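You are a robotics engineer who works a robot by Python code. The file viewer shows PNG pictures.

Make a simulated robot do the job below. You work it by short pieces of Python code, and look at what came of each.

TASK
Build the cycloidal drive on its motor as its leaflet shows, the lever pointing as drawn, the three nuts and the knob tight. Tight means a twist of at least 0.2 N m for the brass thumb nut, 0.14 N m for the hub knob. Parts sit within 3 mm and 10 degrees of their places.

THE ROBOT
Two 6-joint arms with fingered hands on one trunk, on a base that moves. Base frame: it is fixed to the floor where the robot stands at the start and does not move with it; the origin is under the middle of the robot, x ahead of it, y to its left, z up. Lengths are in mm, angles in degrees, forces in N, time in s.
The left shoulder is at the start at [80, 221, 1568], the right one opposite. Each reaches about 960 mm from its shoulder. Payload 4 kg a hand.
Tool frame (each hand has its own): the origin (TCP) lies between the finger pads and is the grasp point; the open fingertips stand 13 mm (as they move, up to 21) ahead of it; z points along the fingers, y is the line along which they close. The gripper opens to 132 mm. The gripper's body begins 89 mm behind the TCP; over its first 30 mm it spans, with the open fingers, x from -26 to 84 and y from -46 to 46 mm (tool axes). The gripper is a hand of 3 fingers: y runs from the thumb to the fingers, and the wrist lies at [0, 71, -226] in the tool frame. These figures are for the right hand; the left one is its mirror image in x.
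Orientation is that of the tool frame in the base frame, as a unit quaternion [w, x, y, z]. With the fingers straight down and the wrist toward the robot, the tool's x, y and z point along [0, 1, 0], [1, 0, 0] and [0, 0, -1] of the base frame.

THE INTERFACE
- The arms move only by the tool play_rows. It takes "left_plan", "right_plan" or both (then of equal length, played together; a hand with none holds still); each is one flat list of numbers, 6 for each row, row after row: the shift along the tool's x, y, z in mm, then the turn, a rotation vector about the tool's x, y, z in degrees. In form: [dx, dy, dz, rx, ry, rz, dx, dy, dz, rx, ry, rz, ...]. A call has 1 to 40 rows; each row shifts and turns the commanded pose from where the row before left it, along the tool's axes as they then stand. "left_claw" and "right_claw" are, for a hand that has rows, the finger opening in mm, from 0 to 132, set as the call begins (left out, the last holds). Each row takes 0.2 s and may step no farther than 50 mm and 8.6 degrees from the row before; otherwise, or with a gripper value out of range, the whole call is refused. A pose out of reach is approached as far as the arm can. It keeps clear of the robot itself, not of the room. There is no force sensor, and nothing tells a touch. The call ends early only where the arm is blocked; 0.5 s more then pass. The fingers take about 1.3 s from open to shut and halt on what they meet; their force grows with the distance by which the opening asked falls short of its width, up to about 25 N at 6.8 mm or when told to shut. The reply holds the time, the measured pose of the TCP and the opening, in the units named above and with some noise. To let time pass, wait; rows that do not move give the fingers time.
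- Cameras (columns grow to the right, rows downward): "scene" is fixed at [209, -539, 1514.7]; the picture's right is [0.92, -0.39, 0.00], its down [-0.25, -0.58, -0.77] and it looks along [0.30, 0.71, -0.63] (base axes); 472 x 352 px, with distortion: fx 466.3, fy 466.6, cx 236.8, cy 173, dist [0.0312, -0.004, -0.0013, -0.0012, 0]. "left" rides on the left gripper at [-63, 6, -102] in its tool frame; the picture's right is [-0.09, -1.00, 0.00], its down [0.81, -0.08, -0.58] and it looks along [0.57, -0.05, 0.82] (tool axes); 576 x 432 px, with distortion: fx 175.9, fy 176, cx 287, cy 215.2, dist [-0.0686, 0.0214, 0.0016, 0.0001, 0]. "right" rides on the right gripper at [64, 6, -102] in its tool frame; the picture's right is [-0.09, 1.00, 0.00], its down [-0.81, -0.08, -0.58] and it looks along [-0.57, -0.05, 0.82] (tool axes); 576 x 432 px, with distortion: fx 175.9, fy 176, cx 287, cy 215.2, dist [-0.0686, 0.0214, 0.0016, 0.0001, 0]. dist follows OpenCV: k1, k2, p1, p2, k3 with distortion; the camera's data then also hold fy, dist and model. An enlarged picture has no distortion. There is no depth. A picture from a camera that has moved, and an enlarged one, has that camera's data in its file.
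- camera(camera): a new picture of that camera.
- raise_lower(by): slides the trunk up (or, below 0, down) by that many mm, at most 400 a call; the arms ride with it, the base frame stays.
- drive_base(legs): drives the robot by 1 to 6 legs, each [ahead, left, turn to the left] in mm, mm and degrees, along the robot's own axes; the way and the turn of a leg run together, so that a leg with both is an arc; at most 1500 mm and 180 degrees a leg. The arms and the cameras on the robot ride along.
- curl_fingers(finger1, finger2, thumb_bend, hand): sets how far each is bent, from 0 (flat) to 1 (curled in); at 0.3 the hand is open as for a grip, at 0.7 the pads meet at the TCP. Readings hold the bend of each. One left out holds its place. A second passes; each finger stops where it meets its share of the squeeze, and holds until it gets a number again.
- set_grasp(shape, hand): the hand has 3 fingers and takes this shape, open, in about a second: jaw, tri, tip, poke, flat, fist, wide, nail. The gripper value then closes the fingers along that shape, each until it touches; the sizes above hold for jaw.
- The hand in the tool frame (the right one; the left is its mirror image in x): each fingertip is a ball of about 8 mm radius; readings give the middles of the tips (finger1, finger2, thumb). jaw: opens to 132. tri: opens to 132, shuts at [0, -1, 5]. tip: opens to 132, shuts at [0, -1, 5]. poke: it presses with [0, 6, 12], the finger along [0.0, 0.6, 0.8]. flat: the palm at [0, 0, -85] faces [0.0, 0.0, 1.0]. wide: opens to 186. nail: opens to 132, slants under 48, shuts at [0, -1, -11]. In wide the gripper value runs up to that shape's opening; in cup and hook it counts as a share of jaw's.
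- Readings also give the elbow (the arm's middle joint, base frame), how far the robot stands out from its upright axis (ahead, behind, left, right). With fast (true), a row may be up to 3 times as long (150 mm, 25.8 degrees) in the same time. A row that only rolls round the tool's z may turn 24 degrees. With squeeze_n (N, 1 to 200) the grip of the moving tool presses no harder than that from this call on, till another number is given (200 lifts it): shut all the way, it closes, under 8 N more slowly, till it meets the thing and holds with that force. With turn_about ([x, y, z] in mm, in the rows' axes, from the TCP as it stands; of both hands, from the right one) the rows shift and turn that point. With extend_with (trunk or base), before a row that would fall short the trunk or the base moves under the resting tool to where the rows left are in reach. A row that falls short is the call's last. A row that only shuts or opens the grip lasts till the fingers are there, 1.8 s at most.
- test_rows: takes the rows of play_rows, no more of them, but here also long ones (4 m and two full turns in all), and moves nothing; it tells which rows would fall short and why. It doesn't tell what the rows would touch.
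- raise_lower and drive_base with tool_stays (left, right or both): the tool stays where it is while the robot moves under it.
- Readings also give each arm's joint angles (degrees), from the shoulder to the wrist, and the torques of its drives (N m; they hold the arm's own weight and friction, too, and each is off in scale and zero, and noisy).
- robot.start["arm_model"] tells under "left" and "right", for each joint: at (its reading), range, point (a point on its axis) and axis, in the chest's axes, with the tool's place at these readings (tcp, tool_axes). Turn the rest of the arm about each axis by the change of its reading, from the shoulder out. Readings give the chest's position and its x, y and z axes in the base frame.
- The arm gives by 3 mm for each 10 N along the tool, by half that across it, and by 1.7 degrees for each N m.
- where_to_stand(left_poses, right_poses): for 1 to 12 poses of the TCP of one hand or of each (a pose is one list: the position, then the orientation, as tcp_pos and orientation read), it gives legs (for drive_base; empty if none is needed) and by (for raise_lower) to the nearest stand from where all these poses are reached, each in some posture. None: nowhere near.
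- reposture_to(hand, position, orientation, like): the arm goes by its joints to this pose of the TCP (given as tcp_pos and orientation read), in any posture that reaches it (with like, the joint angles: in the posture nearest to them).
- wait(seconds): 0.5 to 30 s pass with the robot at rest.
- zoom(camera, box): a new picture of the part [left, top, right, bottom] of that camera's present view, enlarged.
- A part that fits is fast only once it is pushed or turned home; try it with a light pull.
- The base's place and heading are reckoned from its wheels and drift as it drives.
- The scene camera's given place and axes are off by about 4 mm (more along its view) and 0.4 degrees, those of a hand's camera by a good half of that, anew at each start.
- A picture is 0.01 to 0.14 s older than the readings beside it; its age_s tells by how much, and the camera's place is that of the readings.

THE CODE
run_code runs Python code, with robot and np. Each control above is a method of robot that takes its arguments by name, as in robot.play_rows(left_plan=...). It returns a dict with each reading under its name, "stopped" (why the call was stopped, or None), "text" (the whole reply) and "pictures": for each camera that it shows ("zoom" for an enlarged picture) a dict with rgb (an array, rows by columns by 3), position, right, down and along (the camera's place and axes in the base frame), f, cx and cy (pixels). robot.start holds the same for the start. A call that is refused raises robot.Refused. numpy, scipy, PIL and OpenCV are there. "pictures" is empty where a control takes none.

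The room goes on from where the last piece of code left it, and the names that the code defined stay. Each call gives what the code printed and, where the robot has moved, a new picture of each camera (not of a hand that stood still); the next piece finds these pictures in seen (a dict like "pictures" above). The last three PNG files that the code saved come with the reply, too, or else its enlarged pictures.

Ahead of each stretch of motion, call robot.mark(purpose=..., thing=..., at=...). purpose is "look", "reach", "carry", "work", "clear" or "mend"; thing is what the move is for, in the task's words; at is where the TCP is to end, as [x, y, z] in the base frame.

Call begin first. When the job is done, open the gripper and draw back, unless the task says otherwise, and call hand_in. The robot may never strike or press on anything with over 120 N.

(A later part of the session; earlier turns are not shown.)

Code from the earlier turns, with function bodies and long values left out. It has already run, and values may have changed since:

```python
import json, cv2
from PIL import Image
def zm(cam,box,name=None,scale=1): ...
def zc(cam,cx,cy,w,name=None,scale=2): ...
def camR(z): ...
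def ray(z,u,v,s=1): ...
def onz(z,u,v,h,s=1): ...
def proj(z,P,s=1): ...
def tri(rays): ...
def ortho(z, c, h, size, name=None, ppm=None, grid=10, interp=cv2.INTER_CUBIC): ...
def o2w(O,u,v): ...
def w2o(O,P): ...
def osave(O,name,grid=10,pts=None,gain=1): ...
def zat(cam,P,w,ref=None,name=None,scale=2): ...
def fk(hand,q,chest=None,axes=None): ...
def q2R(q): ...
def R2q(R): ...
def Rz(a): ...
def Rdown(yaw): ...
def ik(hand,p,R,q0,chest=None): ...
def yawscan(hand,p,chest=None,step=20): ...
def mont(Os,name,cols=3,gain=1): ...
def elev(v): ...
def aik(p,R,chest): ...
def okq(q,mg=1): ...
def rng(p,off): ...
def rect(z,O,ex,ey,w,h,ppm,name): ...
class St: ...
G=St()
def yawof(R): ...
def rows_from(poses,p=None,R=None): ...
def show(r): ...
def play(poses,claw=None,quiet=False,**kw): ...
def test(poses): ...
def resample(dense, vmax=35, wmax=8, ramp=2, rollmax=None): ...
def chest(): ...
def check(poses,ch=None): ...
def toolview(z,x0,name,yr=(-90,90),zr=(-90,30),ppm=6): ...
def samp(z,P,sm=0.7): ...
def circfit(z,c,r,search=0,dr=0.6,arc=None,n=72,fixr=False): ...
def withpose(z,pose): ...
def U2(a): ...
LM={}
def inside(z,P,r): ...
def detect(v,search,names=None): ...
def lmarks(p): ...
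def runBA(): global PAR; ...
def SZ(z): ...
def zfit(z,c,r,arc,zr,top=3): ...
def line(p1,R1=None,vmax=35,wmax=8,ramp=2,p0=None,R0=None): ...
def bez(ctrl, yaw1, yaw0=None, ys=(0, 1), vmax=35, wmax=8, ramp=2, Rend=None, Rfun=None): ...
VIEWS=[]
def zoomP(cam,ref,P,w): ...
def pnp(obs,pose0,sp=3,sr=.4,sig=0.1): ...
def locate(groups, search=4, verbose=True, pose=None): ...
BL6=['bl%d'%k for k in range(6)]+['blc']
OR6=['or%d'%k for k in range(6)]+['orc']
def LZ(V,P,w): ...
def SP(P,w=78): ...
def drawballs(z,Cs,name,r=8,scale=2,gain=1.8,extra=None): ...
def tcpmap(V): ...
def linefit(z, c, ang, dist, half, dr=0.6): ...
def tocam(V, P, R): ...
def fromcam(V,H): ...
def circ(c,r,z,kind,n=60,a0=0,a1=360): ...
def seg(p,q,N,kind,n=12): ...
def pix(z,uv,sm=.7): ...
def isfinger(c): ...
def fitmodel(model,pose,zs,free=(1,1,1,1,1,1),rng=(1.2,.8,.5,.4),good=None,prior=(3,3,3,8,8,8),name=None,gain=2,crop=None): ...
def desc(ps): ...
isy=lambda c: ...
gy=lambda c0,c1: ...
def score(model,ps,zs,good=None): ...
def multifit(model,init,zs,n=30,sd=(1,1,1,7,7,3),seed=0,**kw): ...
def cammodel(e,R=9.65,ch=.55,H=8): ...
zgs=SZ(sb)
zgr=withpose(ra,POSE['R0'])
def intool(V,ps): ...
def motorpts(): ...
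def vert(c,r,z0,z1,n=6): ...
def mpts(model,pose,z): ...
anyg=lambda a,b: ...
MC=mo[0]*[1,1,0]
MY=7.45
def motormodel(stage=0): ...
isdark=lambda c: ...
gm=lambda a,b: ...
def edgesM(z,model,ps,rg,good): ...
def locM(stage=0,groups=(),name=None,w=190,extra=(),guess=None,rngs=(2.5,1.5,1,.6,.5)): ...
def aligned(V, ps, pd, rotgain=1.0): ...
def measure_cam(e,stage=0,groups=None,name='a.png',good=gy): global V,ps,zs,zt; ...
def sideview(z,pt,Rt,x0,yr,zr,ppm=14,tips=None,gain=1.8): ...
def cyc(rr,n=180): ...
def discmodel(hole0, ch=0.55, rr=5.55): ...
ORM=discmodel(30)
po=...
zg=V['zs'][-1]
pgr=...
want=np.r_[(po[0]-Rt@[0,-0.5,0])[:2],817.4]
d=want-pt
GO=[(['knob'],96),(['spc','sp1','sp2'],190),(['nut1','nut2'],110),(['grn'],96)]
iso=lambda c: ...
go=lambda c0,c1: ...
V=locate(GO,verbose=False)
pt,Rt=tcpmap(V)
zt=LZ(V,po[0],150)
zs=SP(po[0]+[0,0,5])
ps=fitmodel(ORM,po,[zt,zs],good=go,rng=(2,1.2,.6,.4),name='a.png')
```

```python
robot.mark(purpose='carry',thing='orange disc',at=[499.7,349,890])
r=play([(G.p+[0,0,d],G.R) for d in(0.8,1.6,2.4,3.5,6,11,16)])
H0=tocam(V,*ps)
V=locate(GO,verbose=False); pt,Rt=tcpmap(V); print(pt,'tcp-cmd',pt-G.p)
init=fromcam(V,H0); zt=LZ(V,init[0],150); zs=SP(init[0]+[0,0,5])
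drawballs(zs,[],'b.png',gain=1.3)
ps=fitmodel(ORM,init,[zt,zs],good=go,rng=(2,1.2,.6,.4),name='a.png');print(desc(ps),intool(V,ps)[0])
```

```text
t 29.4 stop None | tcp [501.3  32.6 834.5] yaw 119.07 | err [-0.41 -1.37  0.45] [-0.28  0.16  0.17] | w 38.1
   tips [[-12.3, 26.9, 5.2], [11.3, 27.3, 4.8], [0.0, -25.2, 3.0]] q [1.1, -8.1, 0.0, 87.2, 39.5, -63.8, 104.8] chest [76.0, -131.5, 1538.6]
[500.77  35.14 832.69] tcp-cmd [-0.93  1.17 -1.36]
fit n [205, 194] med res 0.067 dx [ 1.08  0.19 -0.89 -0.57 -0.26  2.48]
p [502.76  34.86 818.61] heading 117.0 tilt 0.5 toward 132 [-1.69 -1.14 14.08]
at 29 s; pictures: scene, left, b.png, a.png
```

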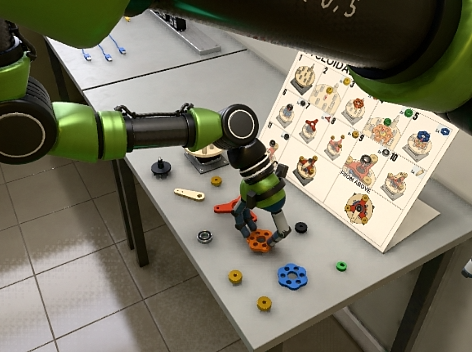

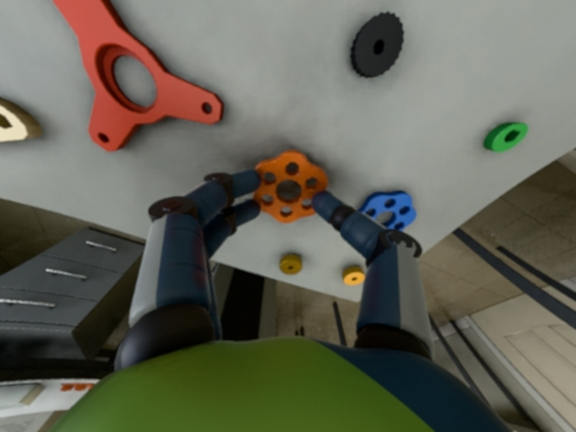

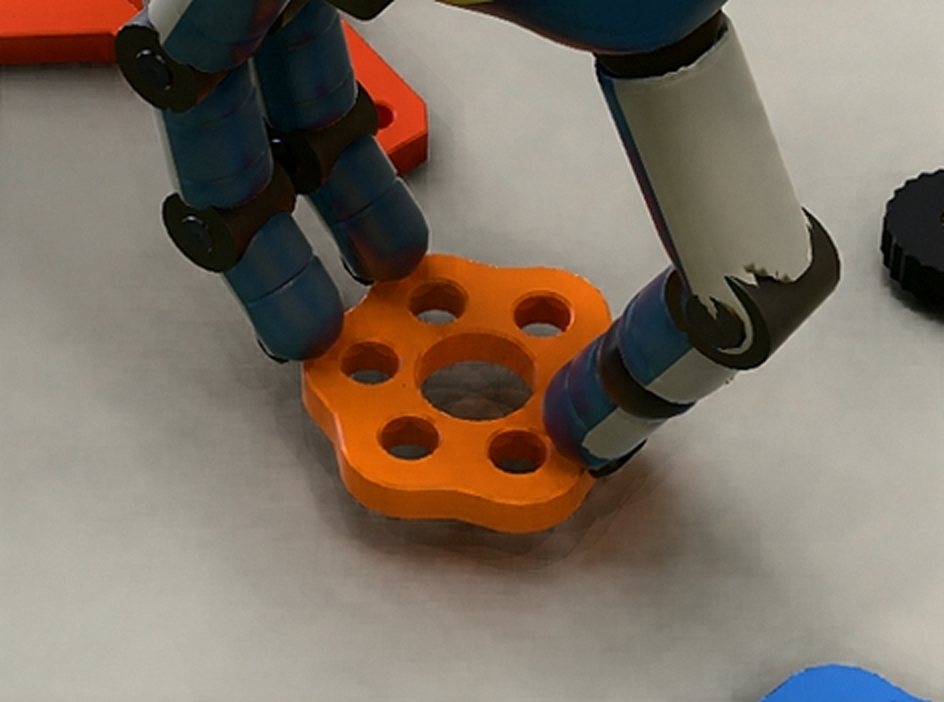

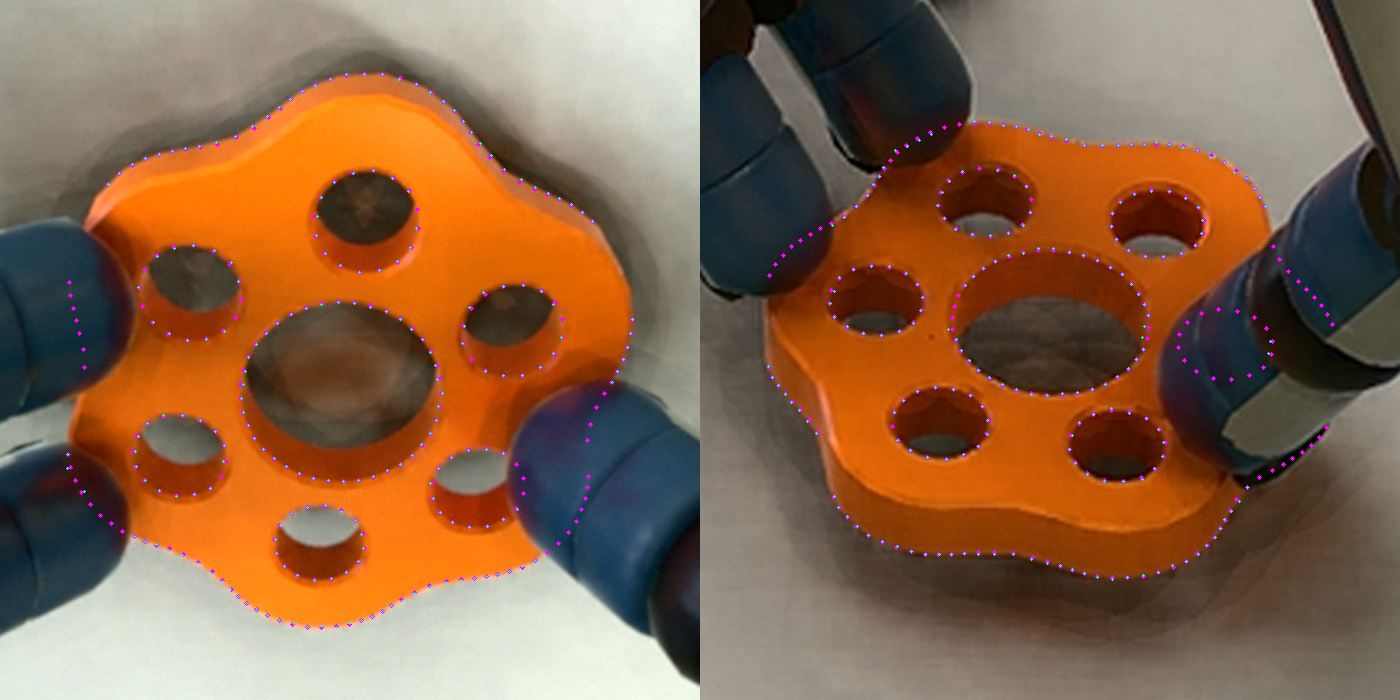

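```python
HELD=tocam(V,*ps); Ht=intool(V,ps)
r=robot.wait(seconds=2); G.last=r; show(r)
V=locate(GO,verbose=False); pt,Rt=tcpmap(V); print(pt,'tcp-cmd',pt-G.p)
init=fromcam(V,HELD); zt=LZ(V,init[0],150); zs=SP(init[0]+[0,0,5])
ps=fitmodel(ORM,init,[zt,zs],good=go,rng=(2,1.2,.6,.4));print(desc(ps),intool(V,ps)[0],Ht[0])
```

```text
t 31.4 stop None | tcp [501.4  32.6 834.5] yaw 118.96 | err [-0.31 -1.37  0.45] [-0.28  0.16  0.06] | w 38.1
   tips [[-12.3, 26.9, 5.2], [11.3, 27.3, 4.8], [0.0, -25.2, 3.0]] q [1.1, -8.1, 0.0, 87.1, 39.5, -63.9, 104.8] chest [76.0, -131.5, 1538.6]
[500.9   35.15 832.66] tcp-cmd [-0.8   1.19 -1.39]
fit n [204, 192] med res 0.067 dx [-0.01  0.04  0.   -0.14  0.04  0.03]
p [502.87  34.92 818.58] heading 117.0 tilt 0.6 toward 121 [-1.7  -1.1  14.08] [-1.69 -1.14 14.08]
at 31 s; pictures: scene, 184_zoom.png, 185_zoom.png, 186_zoom.png
```

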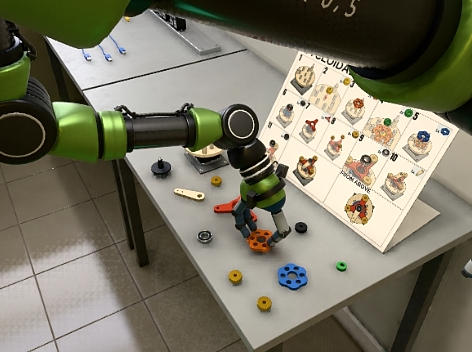

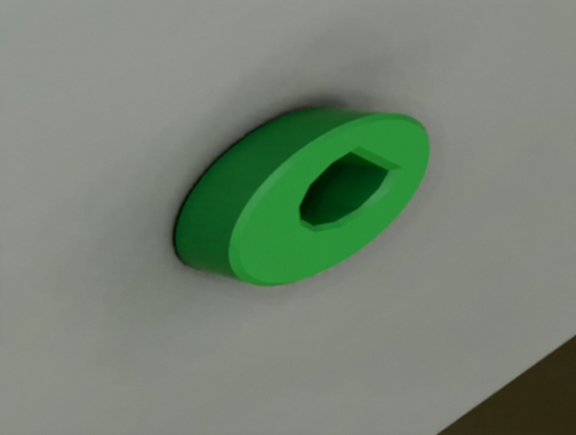

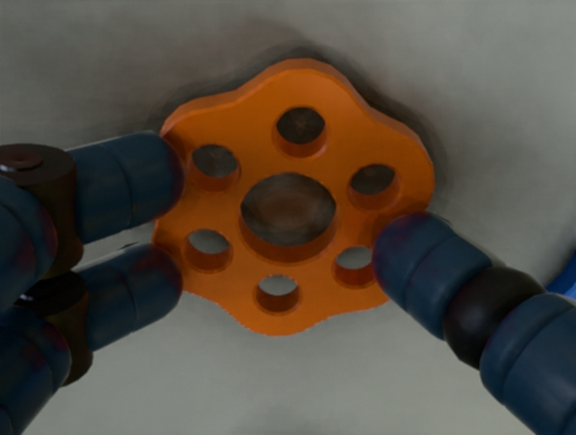

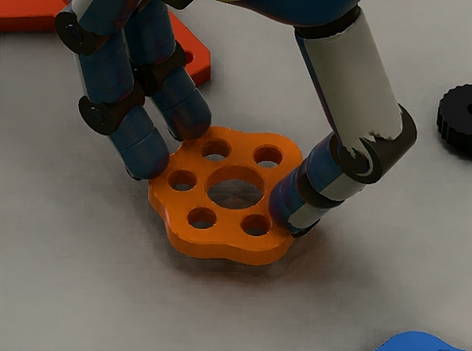

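```python
OFFM=np.array([1.4,-0.7,-1.0])
OC=MC+2.15*U2(MY-90)
def place_cmd(Ht,pd,off=OFFM,dyaw=-0.4):
    Rt=pd[1]@Ht[1].T; return pd[0]-Rt@Ht[0]-off, Rz(-dyaw)@Rt
pd=(OC+[0,0,871.6+4+8],Rz(157.45))
tgt,R1=place_cmd(Ht,pd); print(tgt,yawof(R1),R1[:,2])
poses=bez([G.p+[0,20,100],tgt+[0,-80,55],tgt+[0,0,60],tgt+[0,0,35],tgt],yawof(R1),ys=(0.1,0.7),vmax=28,ramp=3,Rend=R1); print(check(poses))
for p,R in poses[-10:]: print(p,np.linalg.norm((p-tgt)[:2]).round(0))
assert all(p[2]>925 or np.linalg.norm((p-tgt)[:2])<8 or np.linalg.norm((p-tgt)[:2])>110 for p,R in poses)
r=play(poses)
def measure(model,stage,good,groups=None,name='a.png',w=150,rng=(1.5,1,.6,.4),**kw):
    global V,ps,zt,zs
    V=locM(stage,groups if groups is not None else [(['spc','sp0','sp1','sp2'],96)])
    init=fromcam(V,HELD); zt=LZ(V,init[0],w); zs=SP(init[0])
    ps=fitmodel(model,init,[zt,zs],good=good,rng=rng,name=name,gain=1.3,**kw); print(desc(ps),'in tool',intool(V,ps)[0])
measure(ORM,0,go,groups=[(['nut3'],96)]); print(ps[0]-OC)
drawballs(zs,[],'b.png',gain=1.2)
```

```text
[496.82 348.78 898.7 ] 159.71376306707913 [-0.01 -0.01 -1.  ]
17 rows; q min [  2.  -9.   0.  86.  36. -84. 104.] max [ 45.   3.   0. 102.  39. -65. 115.] jump 4.0
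True
[499.24 174.15 928.88] 175.0
[498.78 200.77 934.87] 148.0
[498.34 227.65 939.49] 121.0
[497.92 254.74 942.67] 94.0
[497.53 281.98 944.07] 67.0
[497.18 309.2  942.7 ] 40.0
[496.91 335.16 934.94] 14.0
[496.82 347.16 919.04] 2.0
[496.82 348.73 905.52] 0.0
[496.82 348.78 898.7 ] 0.0
t 35.4 stop None | tcp [498.  346.9 896.6] yaw 159.54 | err [ 1.18 -1.88 -2.1 ] [-0.16 -0.08 -0.17] | w 37.8
   tips [[-12.3, 26.9, 5.2], [12.5, 27.1, 5.3], [0.0, -25.2, 3.0]] q [45.5, 2.7, 0.0, 86.7, 37.6, -74.6, 108.8] chest [76.0, -129.6, 1538.1]
locM n 209 med 0.095 far 1 0.18 | tcp [498.45 348.67 897.05] tcp-cmd [ 1.63 -0.11 -1.65] rot [-0.05 -0.19 -0.3 ]
fit n [199, 176] med res 0.081 dx [ 0.13 -0.02 -0.36 -1.01  0.41  0.08]
p [500.19 349.73 882.59] heading 157.6 tilt 1.1 toward 78 in tool [-1.73 -1.27 14.44]
[  0.41   0.56 882.59]
at 35 s; pictures: scene, left, a.png, b.png
```

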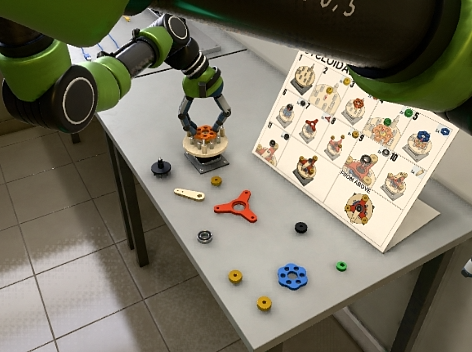

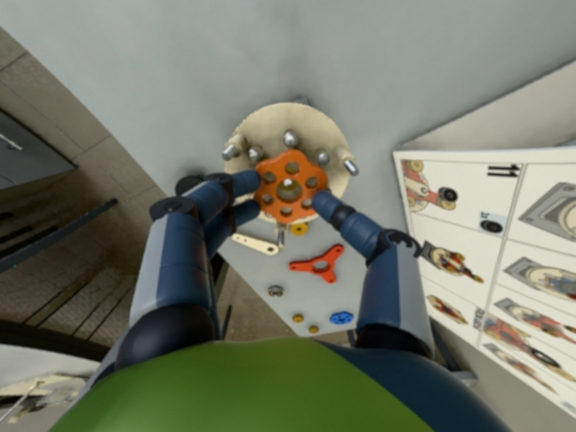

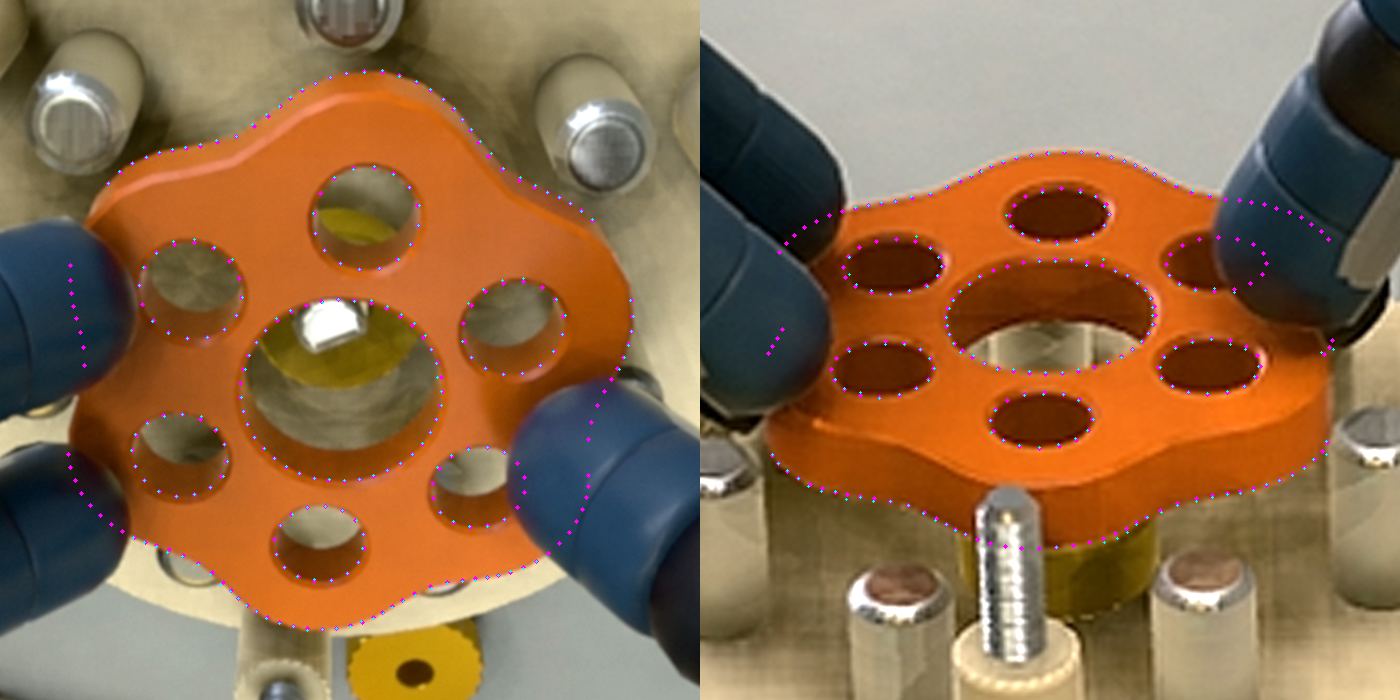

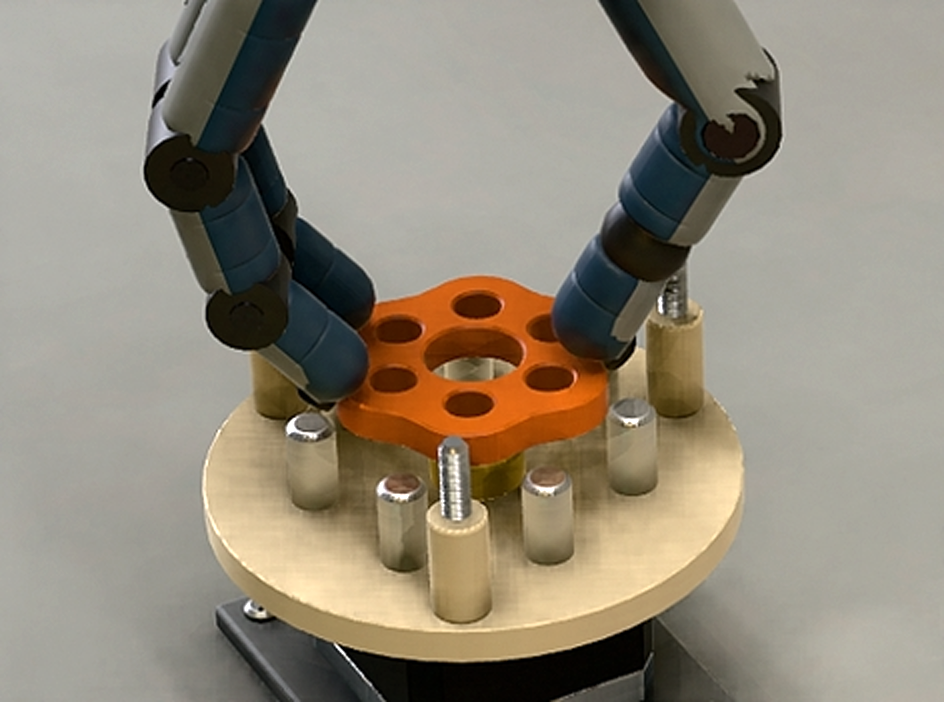

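```python
HELD=tocam(V,*ps)
pn,Rn=aligned(V,ps,(OC+[0,0,875.6],Rz(157.45)),0.7); print(pn-G.p)
r=play([(pn+[0,0,5.5],Rn),(pn+[0,0,3.5],Rn),(pn+[0,0,1.7],Rn),(pn,Rn)])
measure(ORM,0,go,groups=[(['nut3'],96)]); print(ps[0]-OC)
drawballs(zs,[],'b.png',gain=1.2)
```

```text
[-0.45 -0.74 -7.01]
t 37.2 stop None | tcp [497.3 346.3 889.3] yaw 159.48 | err [ 0.94 -1.74 -2.38] [-0.27 -0.04 -0.12] | w 37.9
   tips [[-12.3, 26.9, 5.2], [12.5, 27.1, 5.3], [0.0, -25.2, 3.0]] q [45.3, 2.4, 0.0, 85.9, 37.7, -73.2, 107.9] chest [76.0, -129.3, 1538.1]
locM n 209 med 0.073 far 1 0.25 | tcp [497.62 347.78 889.72] tcp-cmd [ 1.26 -0.26 -1.96] rot [-0.37 -0.23 -0.19]
fit n [194, 166] med res 0.078 dx [-0.01  0.03  0.06  0.01  0.01 -0.04]
p [499.4  348.99 875.35] heading 157.6 tilt 0.6 toward 87 in tool [-1.75 -1.25 14.37]
[ -0.37  -0.19 875.35]
at 37 s; pictures: scene, left, a.png, b.png
```

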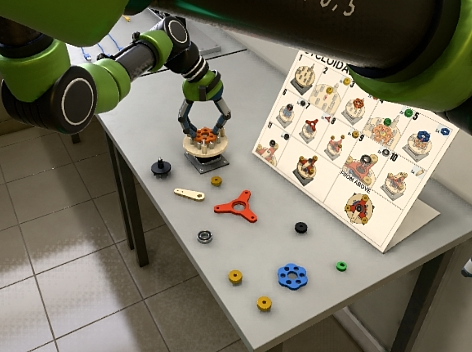

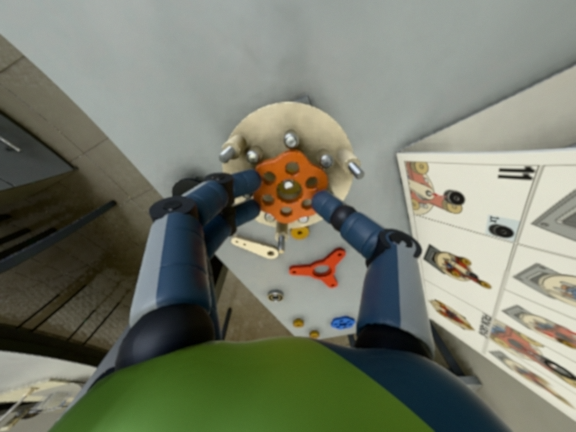

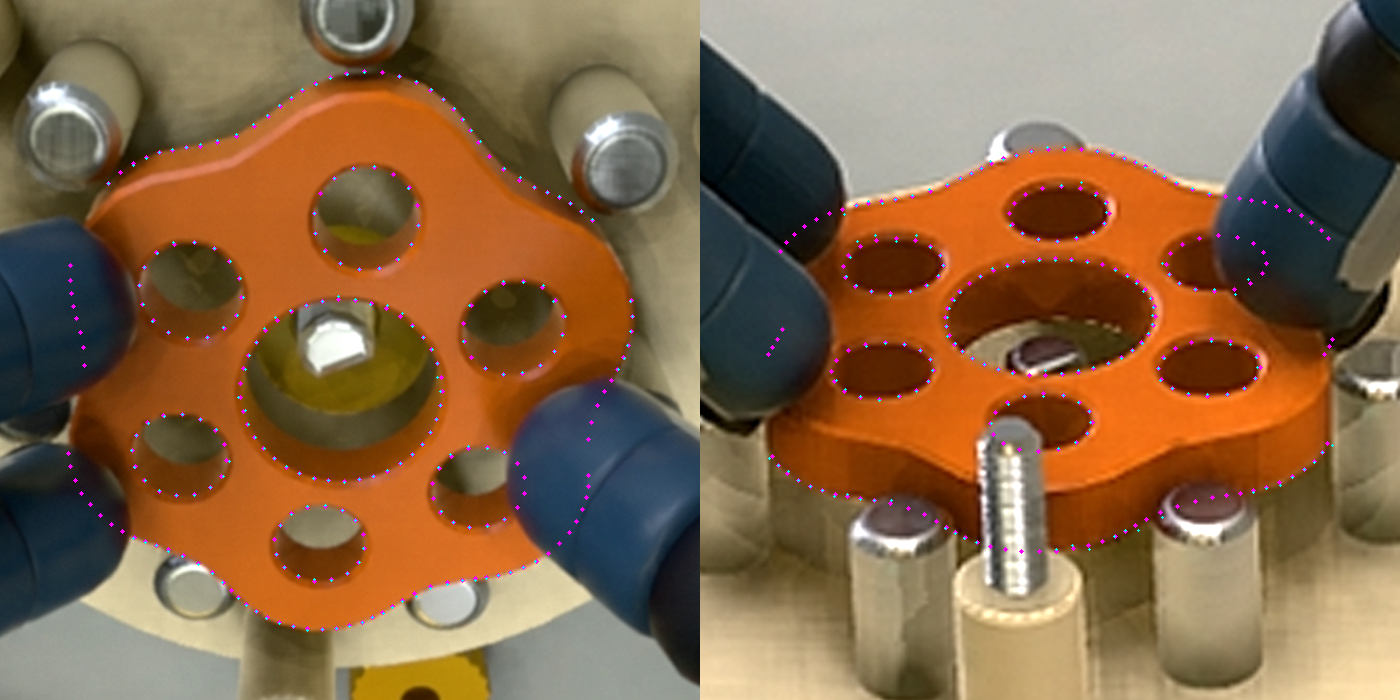

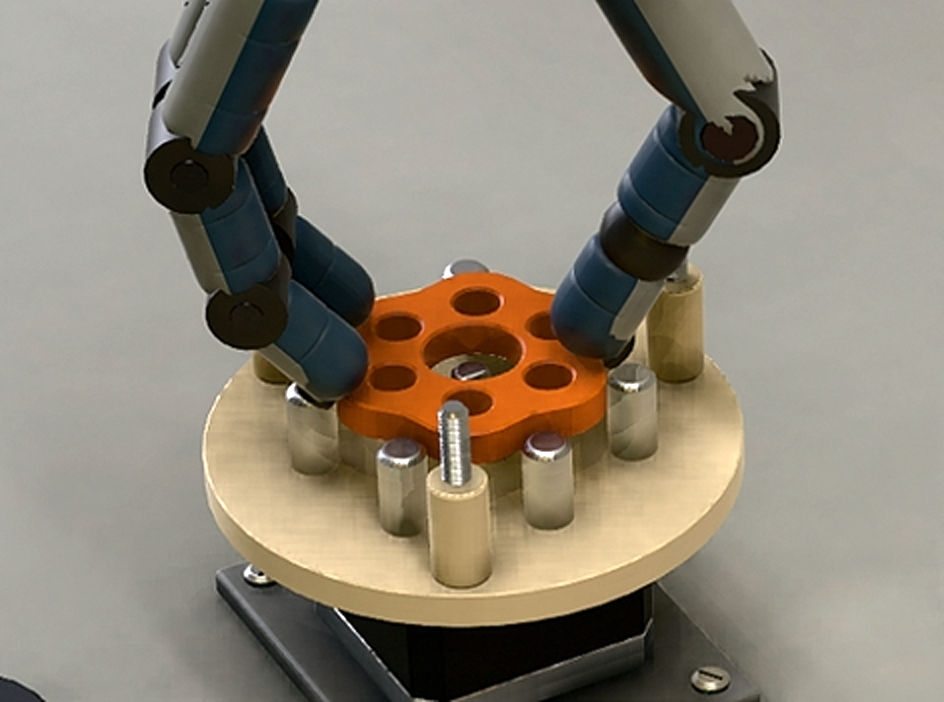

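```python
robot.mark(purpose='clear',thing='orange disc',at=G.p.tolist())
r=play([(G.p,G.R)],claw=46)
V=locM(1,[(['nut3'],96)])
init=(OC+[0,0,861.6],Rz(157.45)); zt=LZ(V,init[0],150); zs=SP(init[0])
drawballs(zs,[],'b.png',gain=1.2)
ps=fitmodel(ORM,init,[zt,zs],good=go,rng=(1.5,1,.6,.4),name='a.png',gain=1.3); print(desc(ps),ps[0]-OC)
```

```text
t 38.4 stop None | tcp [497.4 344.  889.7] yaw 159.48 | err [ 1.04 -4.04 -1.98] [-0.37 -0.1  -0.12] | w 45.8
   tips [[-11.9, 30.5, 4.8], [11.3, 31.0, 5.4], [-0.1, -32.3, 4.6]] q [45.2, 2.2, 0.0, 86.1, 37.7, -73.2, 108.0] chest [76.0, -129.6, 1538.1]
locM n 198 med 0.070 far 1 0.27 | tcp [497.13 345.87 889.45] tcp-cmd [ 0.77 -2.17 -2.24] rot [-0.45 -0.16 -0.15]
fit n [209, 163] med res 0.092 dx [-0.13  0.71 -0.18  0.08 -0.1  -0.05]
p [499.65 349.89 861.42] heading 157.4 tilt 0.1 toward -144 [ -0.13   0.71 861.42]
at 38 s; pictures: scene, left, b.png, a.png
```

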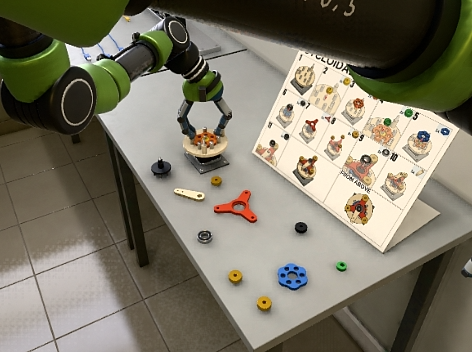

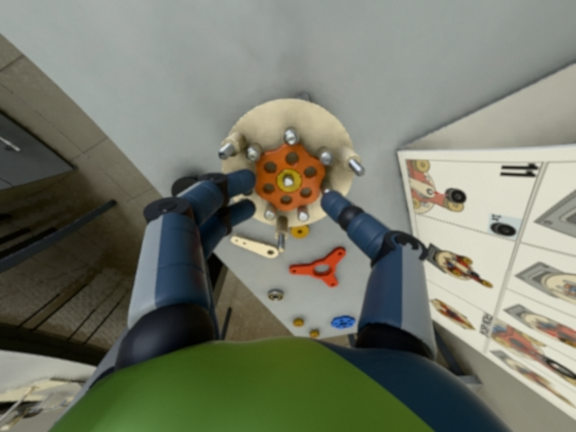

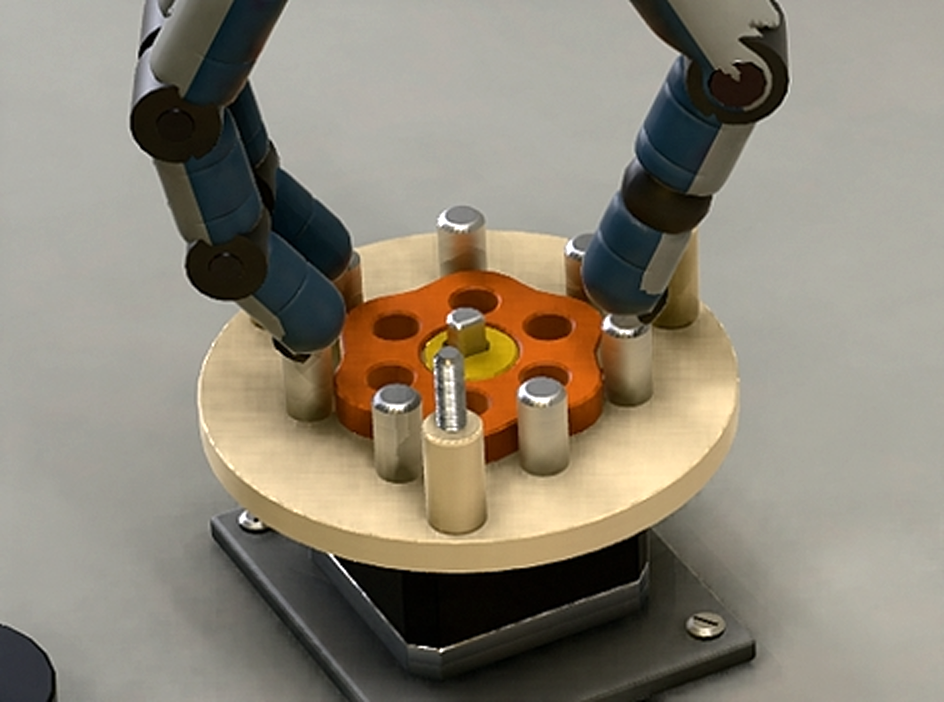

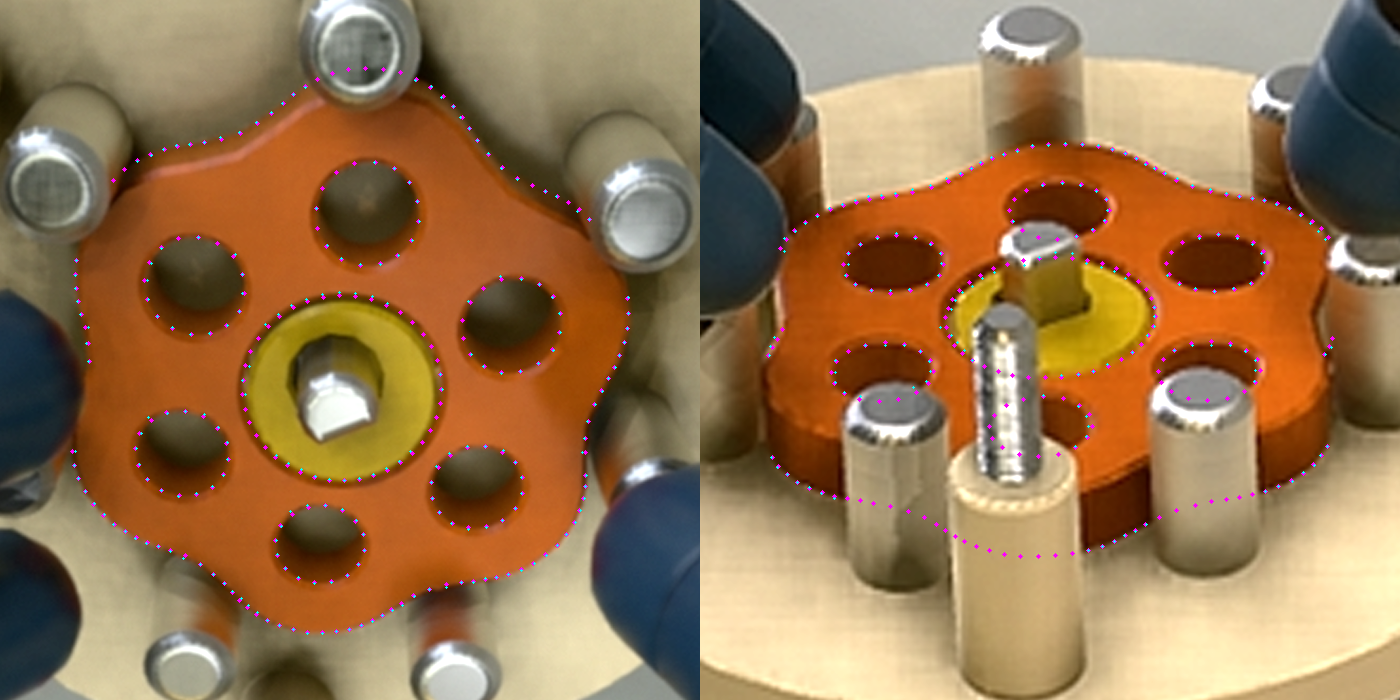

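```python
ORP=ps
GC=LM['grn'][0]*[1,1,0]
for y in(60,64,68,72): print(y,aik(GC+[0,0,815],Rdown(y),chest()))
for y in(-34,-30,-26):
    print(y,[aik(MC+[0,0,z],Rdown(y),chest())[5].round(1) for z in(885,900,920)])
side=G.R@[3,0,0]
robot.mark(purpose='clear',thing='orange disc',at=(G.p+side+[0,0,30]).tolist())
r=play([(G.p+side+[0,0,2],G.R),(G.p+side+[0,0,12],G.R),(G.p+side+[0,0,30],G.R)],quiet=True)
YG=68.5
pg=np.r_[(GC-Rdown(YG)@[-0.5,1.0,0])[:2],833]-np.array([-0.5,-0.6,-1.5])
poses=bez([G.p+[0,-30,25],pg+[-40,90,80],pg+[0,0,35],pg],YG,ys=(0.15,0.95),ramp=2); print(check(poses)); test(poses)
```

```text
60 [-11.66  36.35   0.    20.15  39.16 -75.46  55.01]
64 [-11.5   33.36   0.    25.87  40.09 -75.48  59.41]
68 [-11.38  31.17   0.    29.88  41.01 -74.68  63.3 ]
72 [-11.3   29.33   0.    33.17  41.84 -73.48  66.99]
-34 [np.float64(-102.4), np.float64(-104.6), np.float64(-107.4)]
-30 [np.float64(-104.3), np.float64(-106.5), np.float64(-109.4)]
-26 [np.float64(-106.1), np.float64(-108.4), np.float64(-111.3)]
18 rows; q min [-11.  -5.   0.  41.  33. -84.  68.] max [ 44.  27.   0.  99.  40. -72. 122.] jump 9.0
True
18 rows; every row is in reach
left fingertips at the last pose, as now bent (base frame): [[644.0, -54.0, 828.0], [622.0, -45.0, 828.0], [610.0, -108.0, 829.0]]
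at 40 s; pictures: scene, left
```

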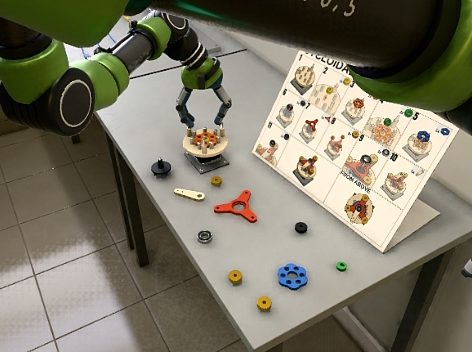

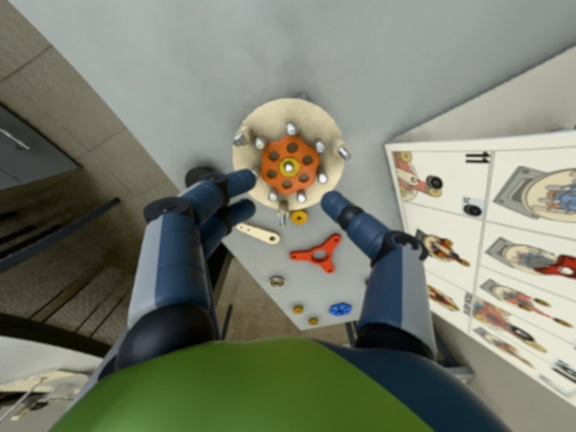

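```python
robot.mark(purpose='reach',thing='green cam',at=[623,-76,815])
r=play(poses,claw=28)
GG=[(['knob'],96),(BL6,130),(['nut1'],96),(['nut2'],96),(['spc','sp1','sp0'],120)]
V=locate(GG+[(['grn'],96)])
pt,Rt=tcpmap(V); print(pt,yawof(Rt),'tcp-cmd',pt-G.p,'cam in tool',Rt.T@(LM['grn'][0]-pt))
```

```text
t 44.2 stop None | tcp [622.  -79.3 833.3] yaw 68.32 | err [-0.64 -3.1  -1.2 ] [-0.11  0.02 -0.18] | w 27.4
   tips [[-11.6, 21.2, 6.2], [12.1, 22.6, 6.3], [0.6, -23.8, 4.3]] q [-11.8, 26.3, 0.0, 42.5, 40.1, -79.8, 68.8] chest [75.5, -131.4, 1538.3]
corr [-1.55  0.84  0.22 -0.02  0.04 -0.31] resid {'bl0': 0.01, 'bl1': 0.02, 'bl2': 0.05, 'bl3': 0.05, 'bl4': 0.02, 'bl5': 0.01, 'blc': 0.06, 'sp0': 0.01, 'grn': 0.01, 'nut1': 0.04, 'nut2': 0.02}
cam in commanded tool frame [ -63.53    4.64 -100.22] [0.05 0.04 0.28]
[623.41 -77.61 832.27] 68.21603333136756 tcp-cmd [ 0.77 -1.41 -2.23] cam in tool [ 0.96  1.31 27.63]
at 44 s; pictures: scene, left, 217_zoom.png, 218_zoom.png, 219_zoom.png
```

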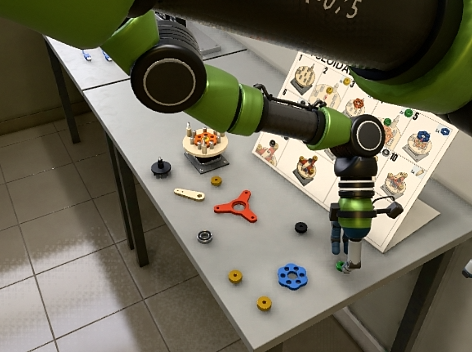

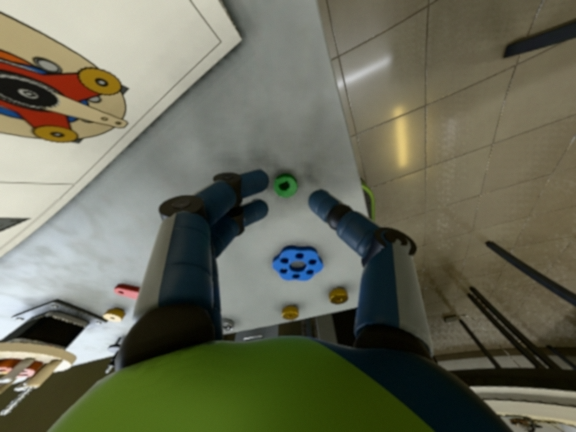

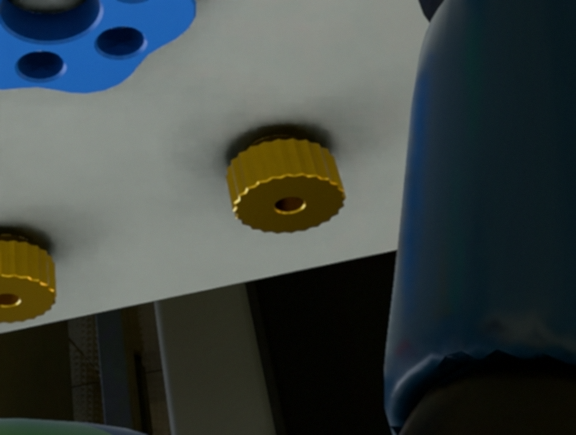

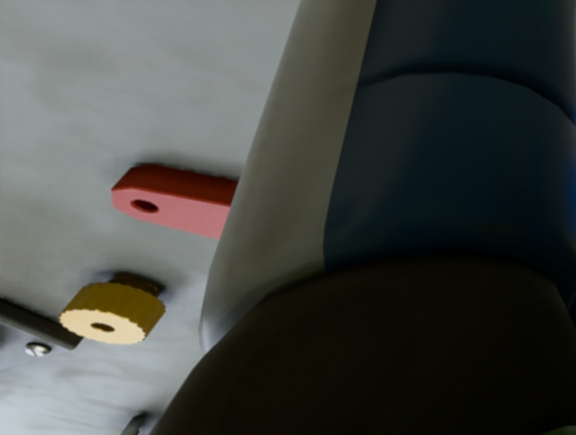

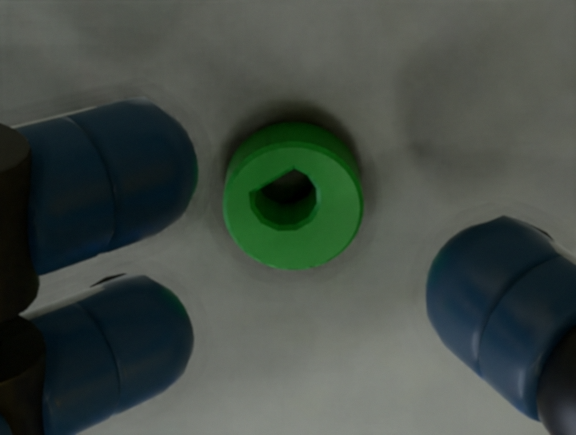

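```python
want=np.r_[(GC-Rt@[-0.6,0.7,0])[:2],814.3]; d=want-pt; print(d)
r=play(bez([G.p+[d[0],d[1],d[2]/2],G.p+d],YG,vmax=7,ramp=1),quiet=True)
GG=[(BL6,130),(['nut1'],96),(['nut2'],96),(['sp0'],96)]
V=locate(GG+[(['grn'],96)],verbose=False); pt,Rt=tcpmap(V); print(pt,'tcp-cmd',pt-G.p,'cam in tool',Rt.T@(LM['grn'][0]-pt))
assert pt[2]<816
r=play([(G.p,G.R)],claw=0,squeeze_n=12)
V=locate(GG,verbose=False); pt,Rt=tcpmap(V); print(pt,'tcp-cmd',pt-G.p)
isg=lambda c:(c[...,1]>c[...,0]*1.5)&(c[...,1]>c[...,2]*1.5)
gg=lambda c0,c1:(isg(c0)|isg(c1))&~(isfinger(c0)|isfinger(c1))
def cammodel(e,R=9.65,ch=.55,H=8):
    return [circ((e,0),R,-ch,'back'),circ((e,0),R-ch,0,'front'),circ((e,0),R,-H+ch,'front'),seg((2.9+ch,-2.9,0),(2.9+ch,2.9,0),(-1,0,0),'front'),seg((2.9,-2.5,-H+ch),(2.9,2.5,-H+ch),(-1,0,0),'front',10),
            seg((2.9,-2.7,-ch),(2.9,2.7,-ch),(1,0,0),'front'),circ((0,0),4.3,-ch,'front',20,55,305)]
GM=cammodel(-2)+[vert((-2,0),9.65,-7,-1,8)]
init=(np.r_[(GC+2*U2(15.9))[:2],805.2],Rz(15.9)); zt=LZ(V,init[0],96); zs=SP(init[0])
ps=fitmodel(GM,init,[zt,zs],good=gg,free=(1,1,0,0,0,1),rng=(1.5,1,.6,.4),name='a.png');print(desc(ps),intool(V,ps)[0])
```

```text
[ -1.25   1.13 -17.97]
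[621.5  -75.54 814.53] tcp-cmd [ 0.11 -0.48 -2.  ] cam in tool [-1.55  0.1   9.89]
t 47.1 stop None | tcp [622.2 -79.  816.9] yaw 68.44 | err [ 0.81 -3.94  0.37] [-0.16 -0.2  -0.06] | w 8.9
   tips [[-12.2, 8.4, 4.5], [12.2, 8.8, 3.7], [-0.2, -8.6, 2.0]] q [-11.6, 28.8, 0.0, 35.2, 40.9, -76.1, 65.4] chest [75.8, -131.9, 1538.6]
[622.74 -76.7  816.75] tcp-cmd [ 1.35 -1.64  0.22]
fit n [21, 13] med res 0.045 dx [-0.28 -1.16  0.    0.    0.    1.14]
p [624.62 -76.66 805.2 ] heading 17.0 tilt 0.0 toward 0 [-1.69  0.78 11.55]
at 47 s; pictures: scene, left, a.png
```

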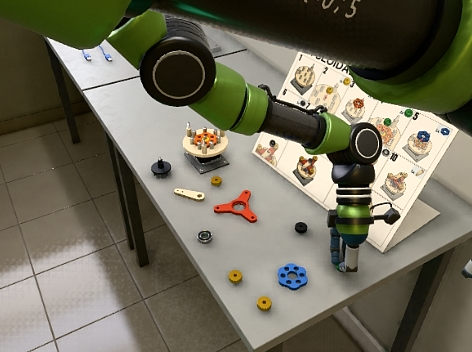

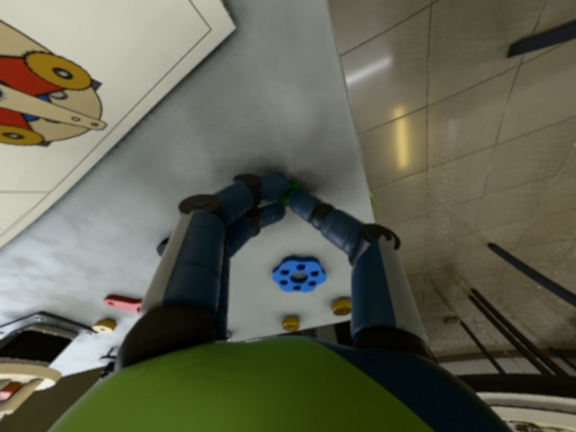

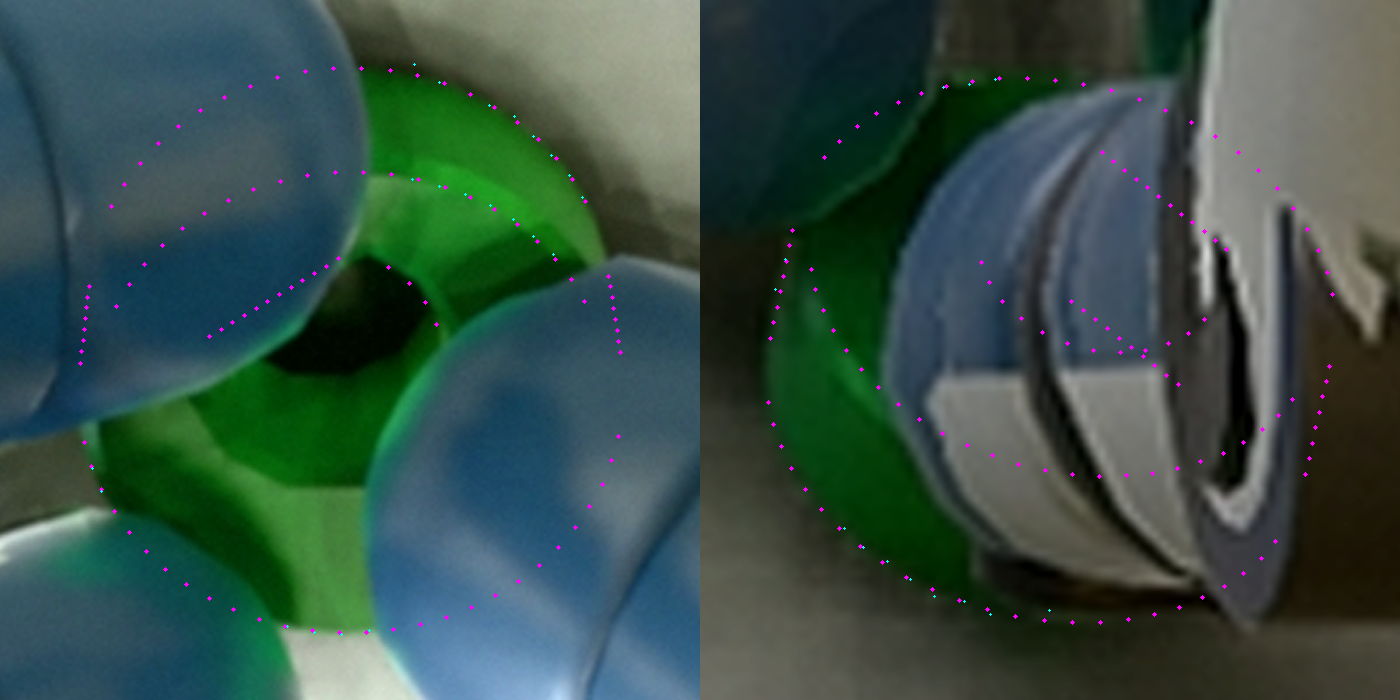

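```python
zh=VIEWS[-3]['zs'][-1]
pgr=fitmodel(GM,init,[zh,zgs,zgr],good=anyg,free=(1,1,0,0,0,0),rng=(.5,.3)); print(desc(pgr))
ims=[]
for h in(0,-.55,-7.45):
    im=rect(zh,pgr[0]+pgr[1]@[7,7,h],pgr[1]@[0,-1,0],pgr[1]@[-1,0,0],14,14,34,None); im=np.clip(im*2.5,0,255).astype(np.uint8)
    for k in range(-6,7):
        cv2.line(im,(int((7-k)*34),0),(int((7-k)*34),476),(255,0,255) if k==0 else (90,0,90),1);cv2.line(im,(0,int((7-k)*34)),(476,int((7-k)*34)),(255,0,255) if k==0 else (90,0,90),1)
    ims.append(im)
Image.fromarray(np.hstack(ims)).save('b.png')
robot.mark(purpose='carry',thing='green cam',at=[499.5,352,890])
r=play([(G.p+[0,0,d],G.R) for d in(0.8,1.6,2.6,4,8,14,20)])
H0=tocam(V,*ps)
V=locate(GG,verbose=False); pt,Rt=tcpmap(V); print(pt,'tcp-cmd',pt-G.p)
init=fromcam(V,H0); zt=LZ(V,init[0],96); zs=SP(init[0])
ps=fitmodel(GM,init,[zt,zs],good=gg,free=(1,1,1,1,1,0),rng=(1.5,1,.6,.4),name='a.png');print(desc(ps),intool(V,ps)[0])
```

```text
fit n [97, 95, 73] med res 0.082 dx [ 0.02 -0.04  0.    0.    0.    0.  ]
p [624.91 -75.54 805.2 ] heading 15.9 tilt 0.0 toward 0
t 49.0 stop None | tcp [620.2 -79.7 835.7] yaw 68.44 | err [-1.19 -4.64 -0.83] [-0.13 -0.09 -0.06] | w 8.7
   tips [[-12.2, 7.7, 4.0], [12.0, 8.3, 4.3], [-0.2, -8.6, 2.0]] q [-11.8, 25.2, 0.0, 44.8, 40.0, -80.7, 69.5] chest [76.0, -133.2, 1539.0]
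[620.8  -76.79 835.06] tcp-cmd [-0.59 -1.73 -1.47]
fit n [23, 20] med res 0.052 dx [-0.23 -0.63  0.23  1.42 -1.4   0.  ]
p [622.44 -77.36 823.75] heading 17.0 tilt 2.0 toward -132 [-1.71  0.12 11.32]
at 49 s; pictures: scene, left, b.png, a.png
```

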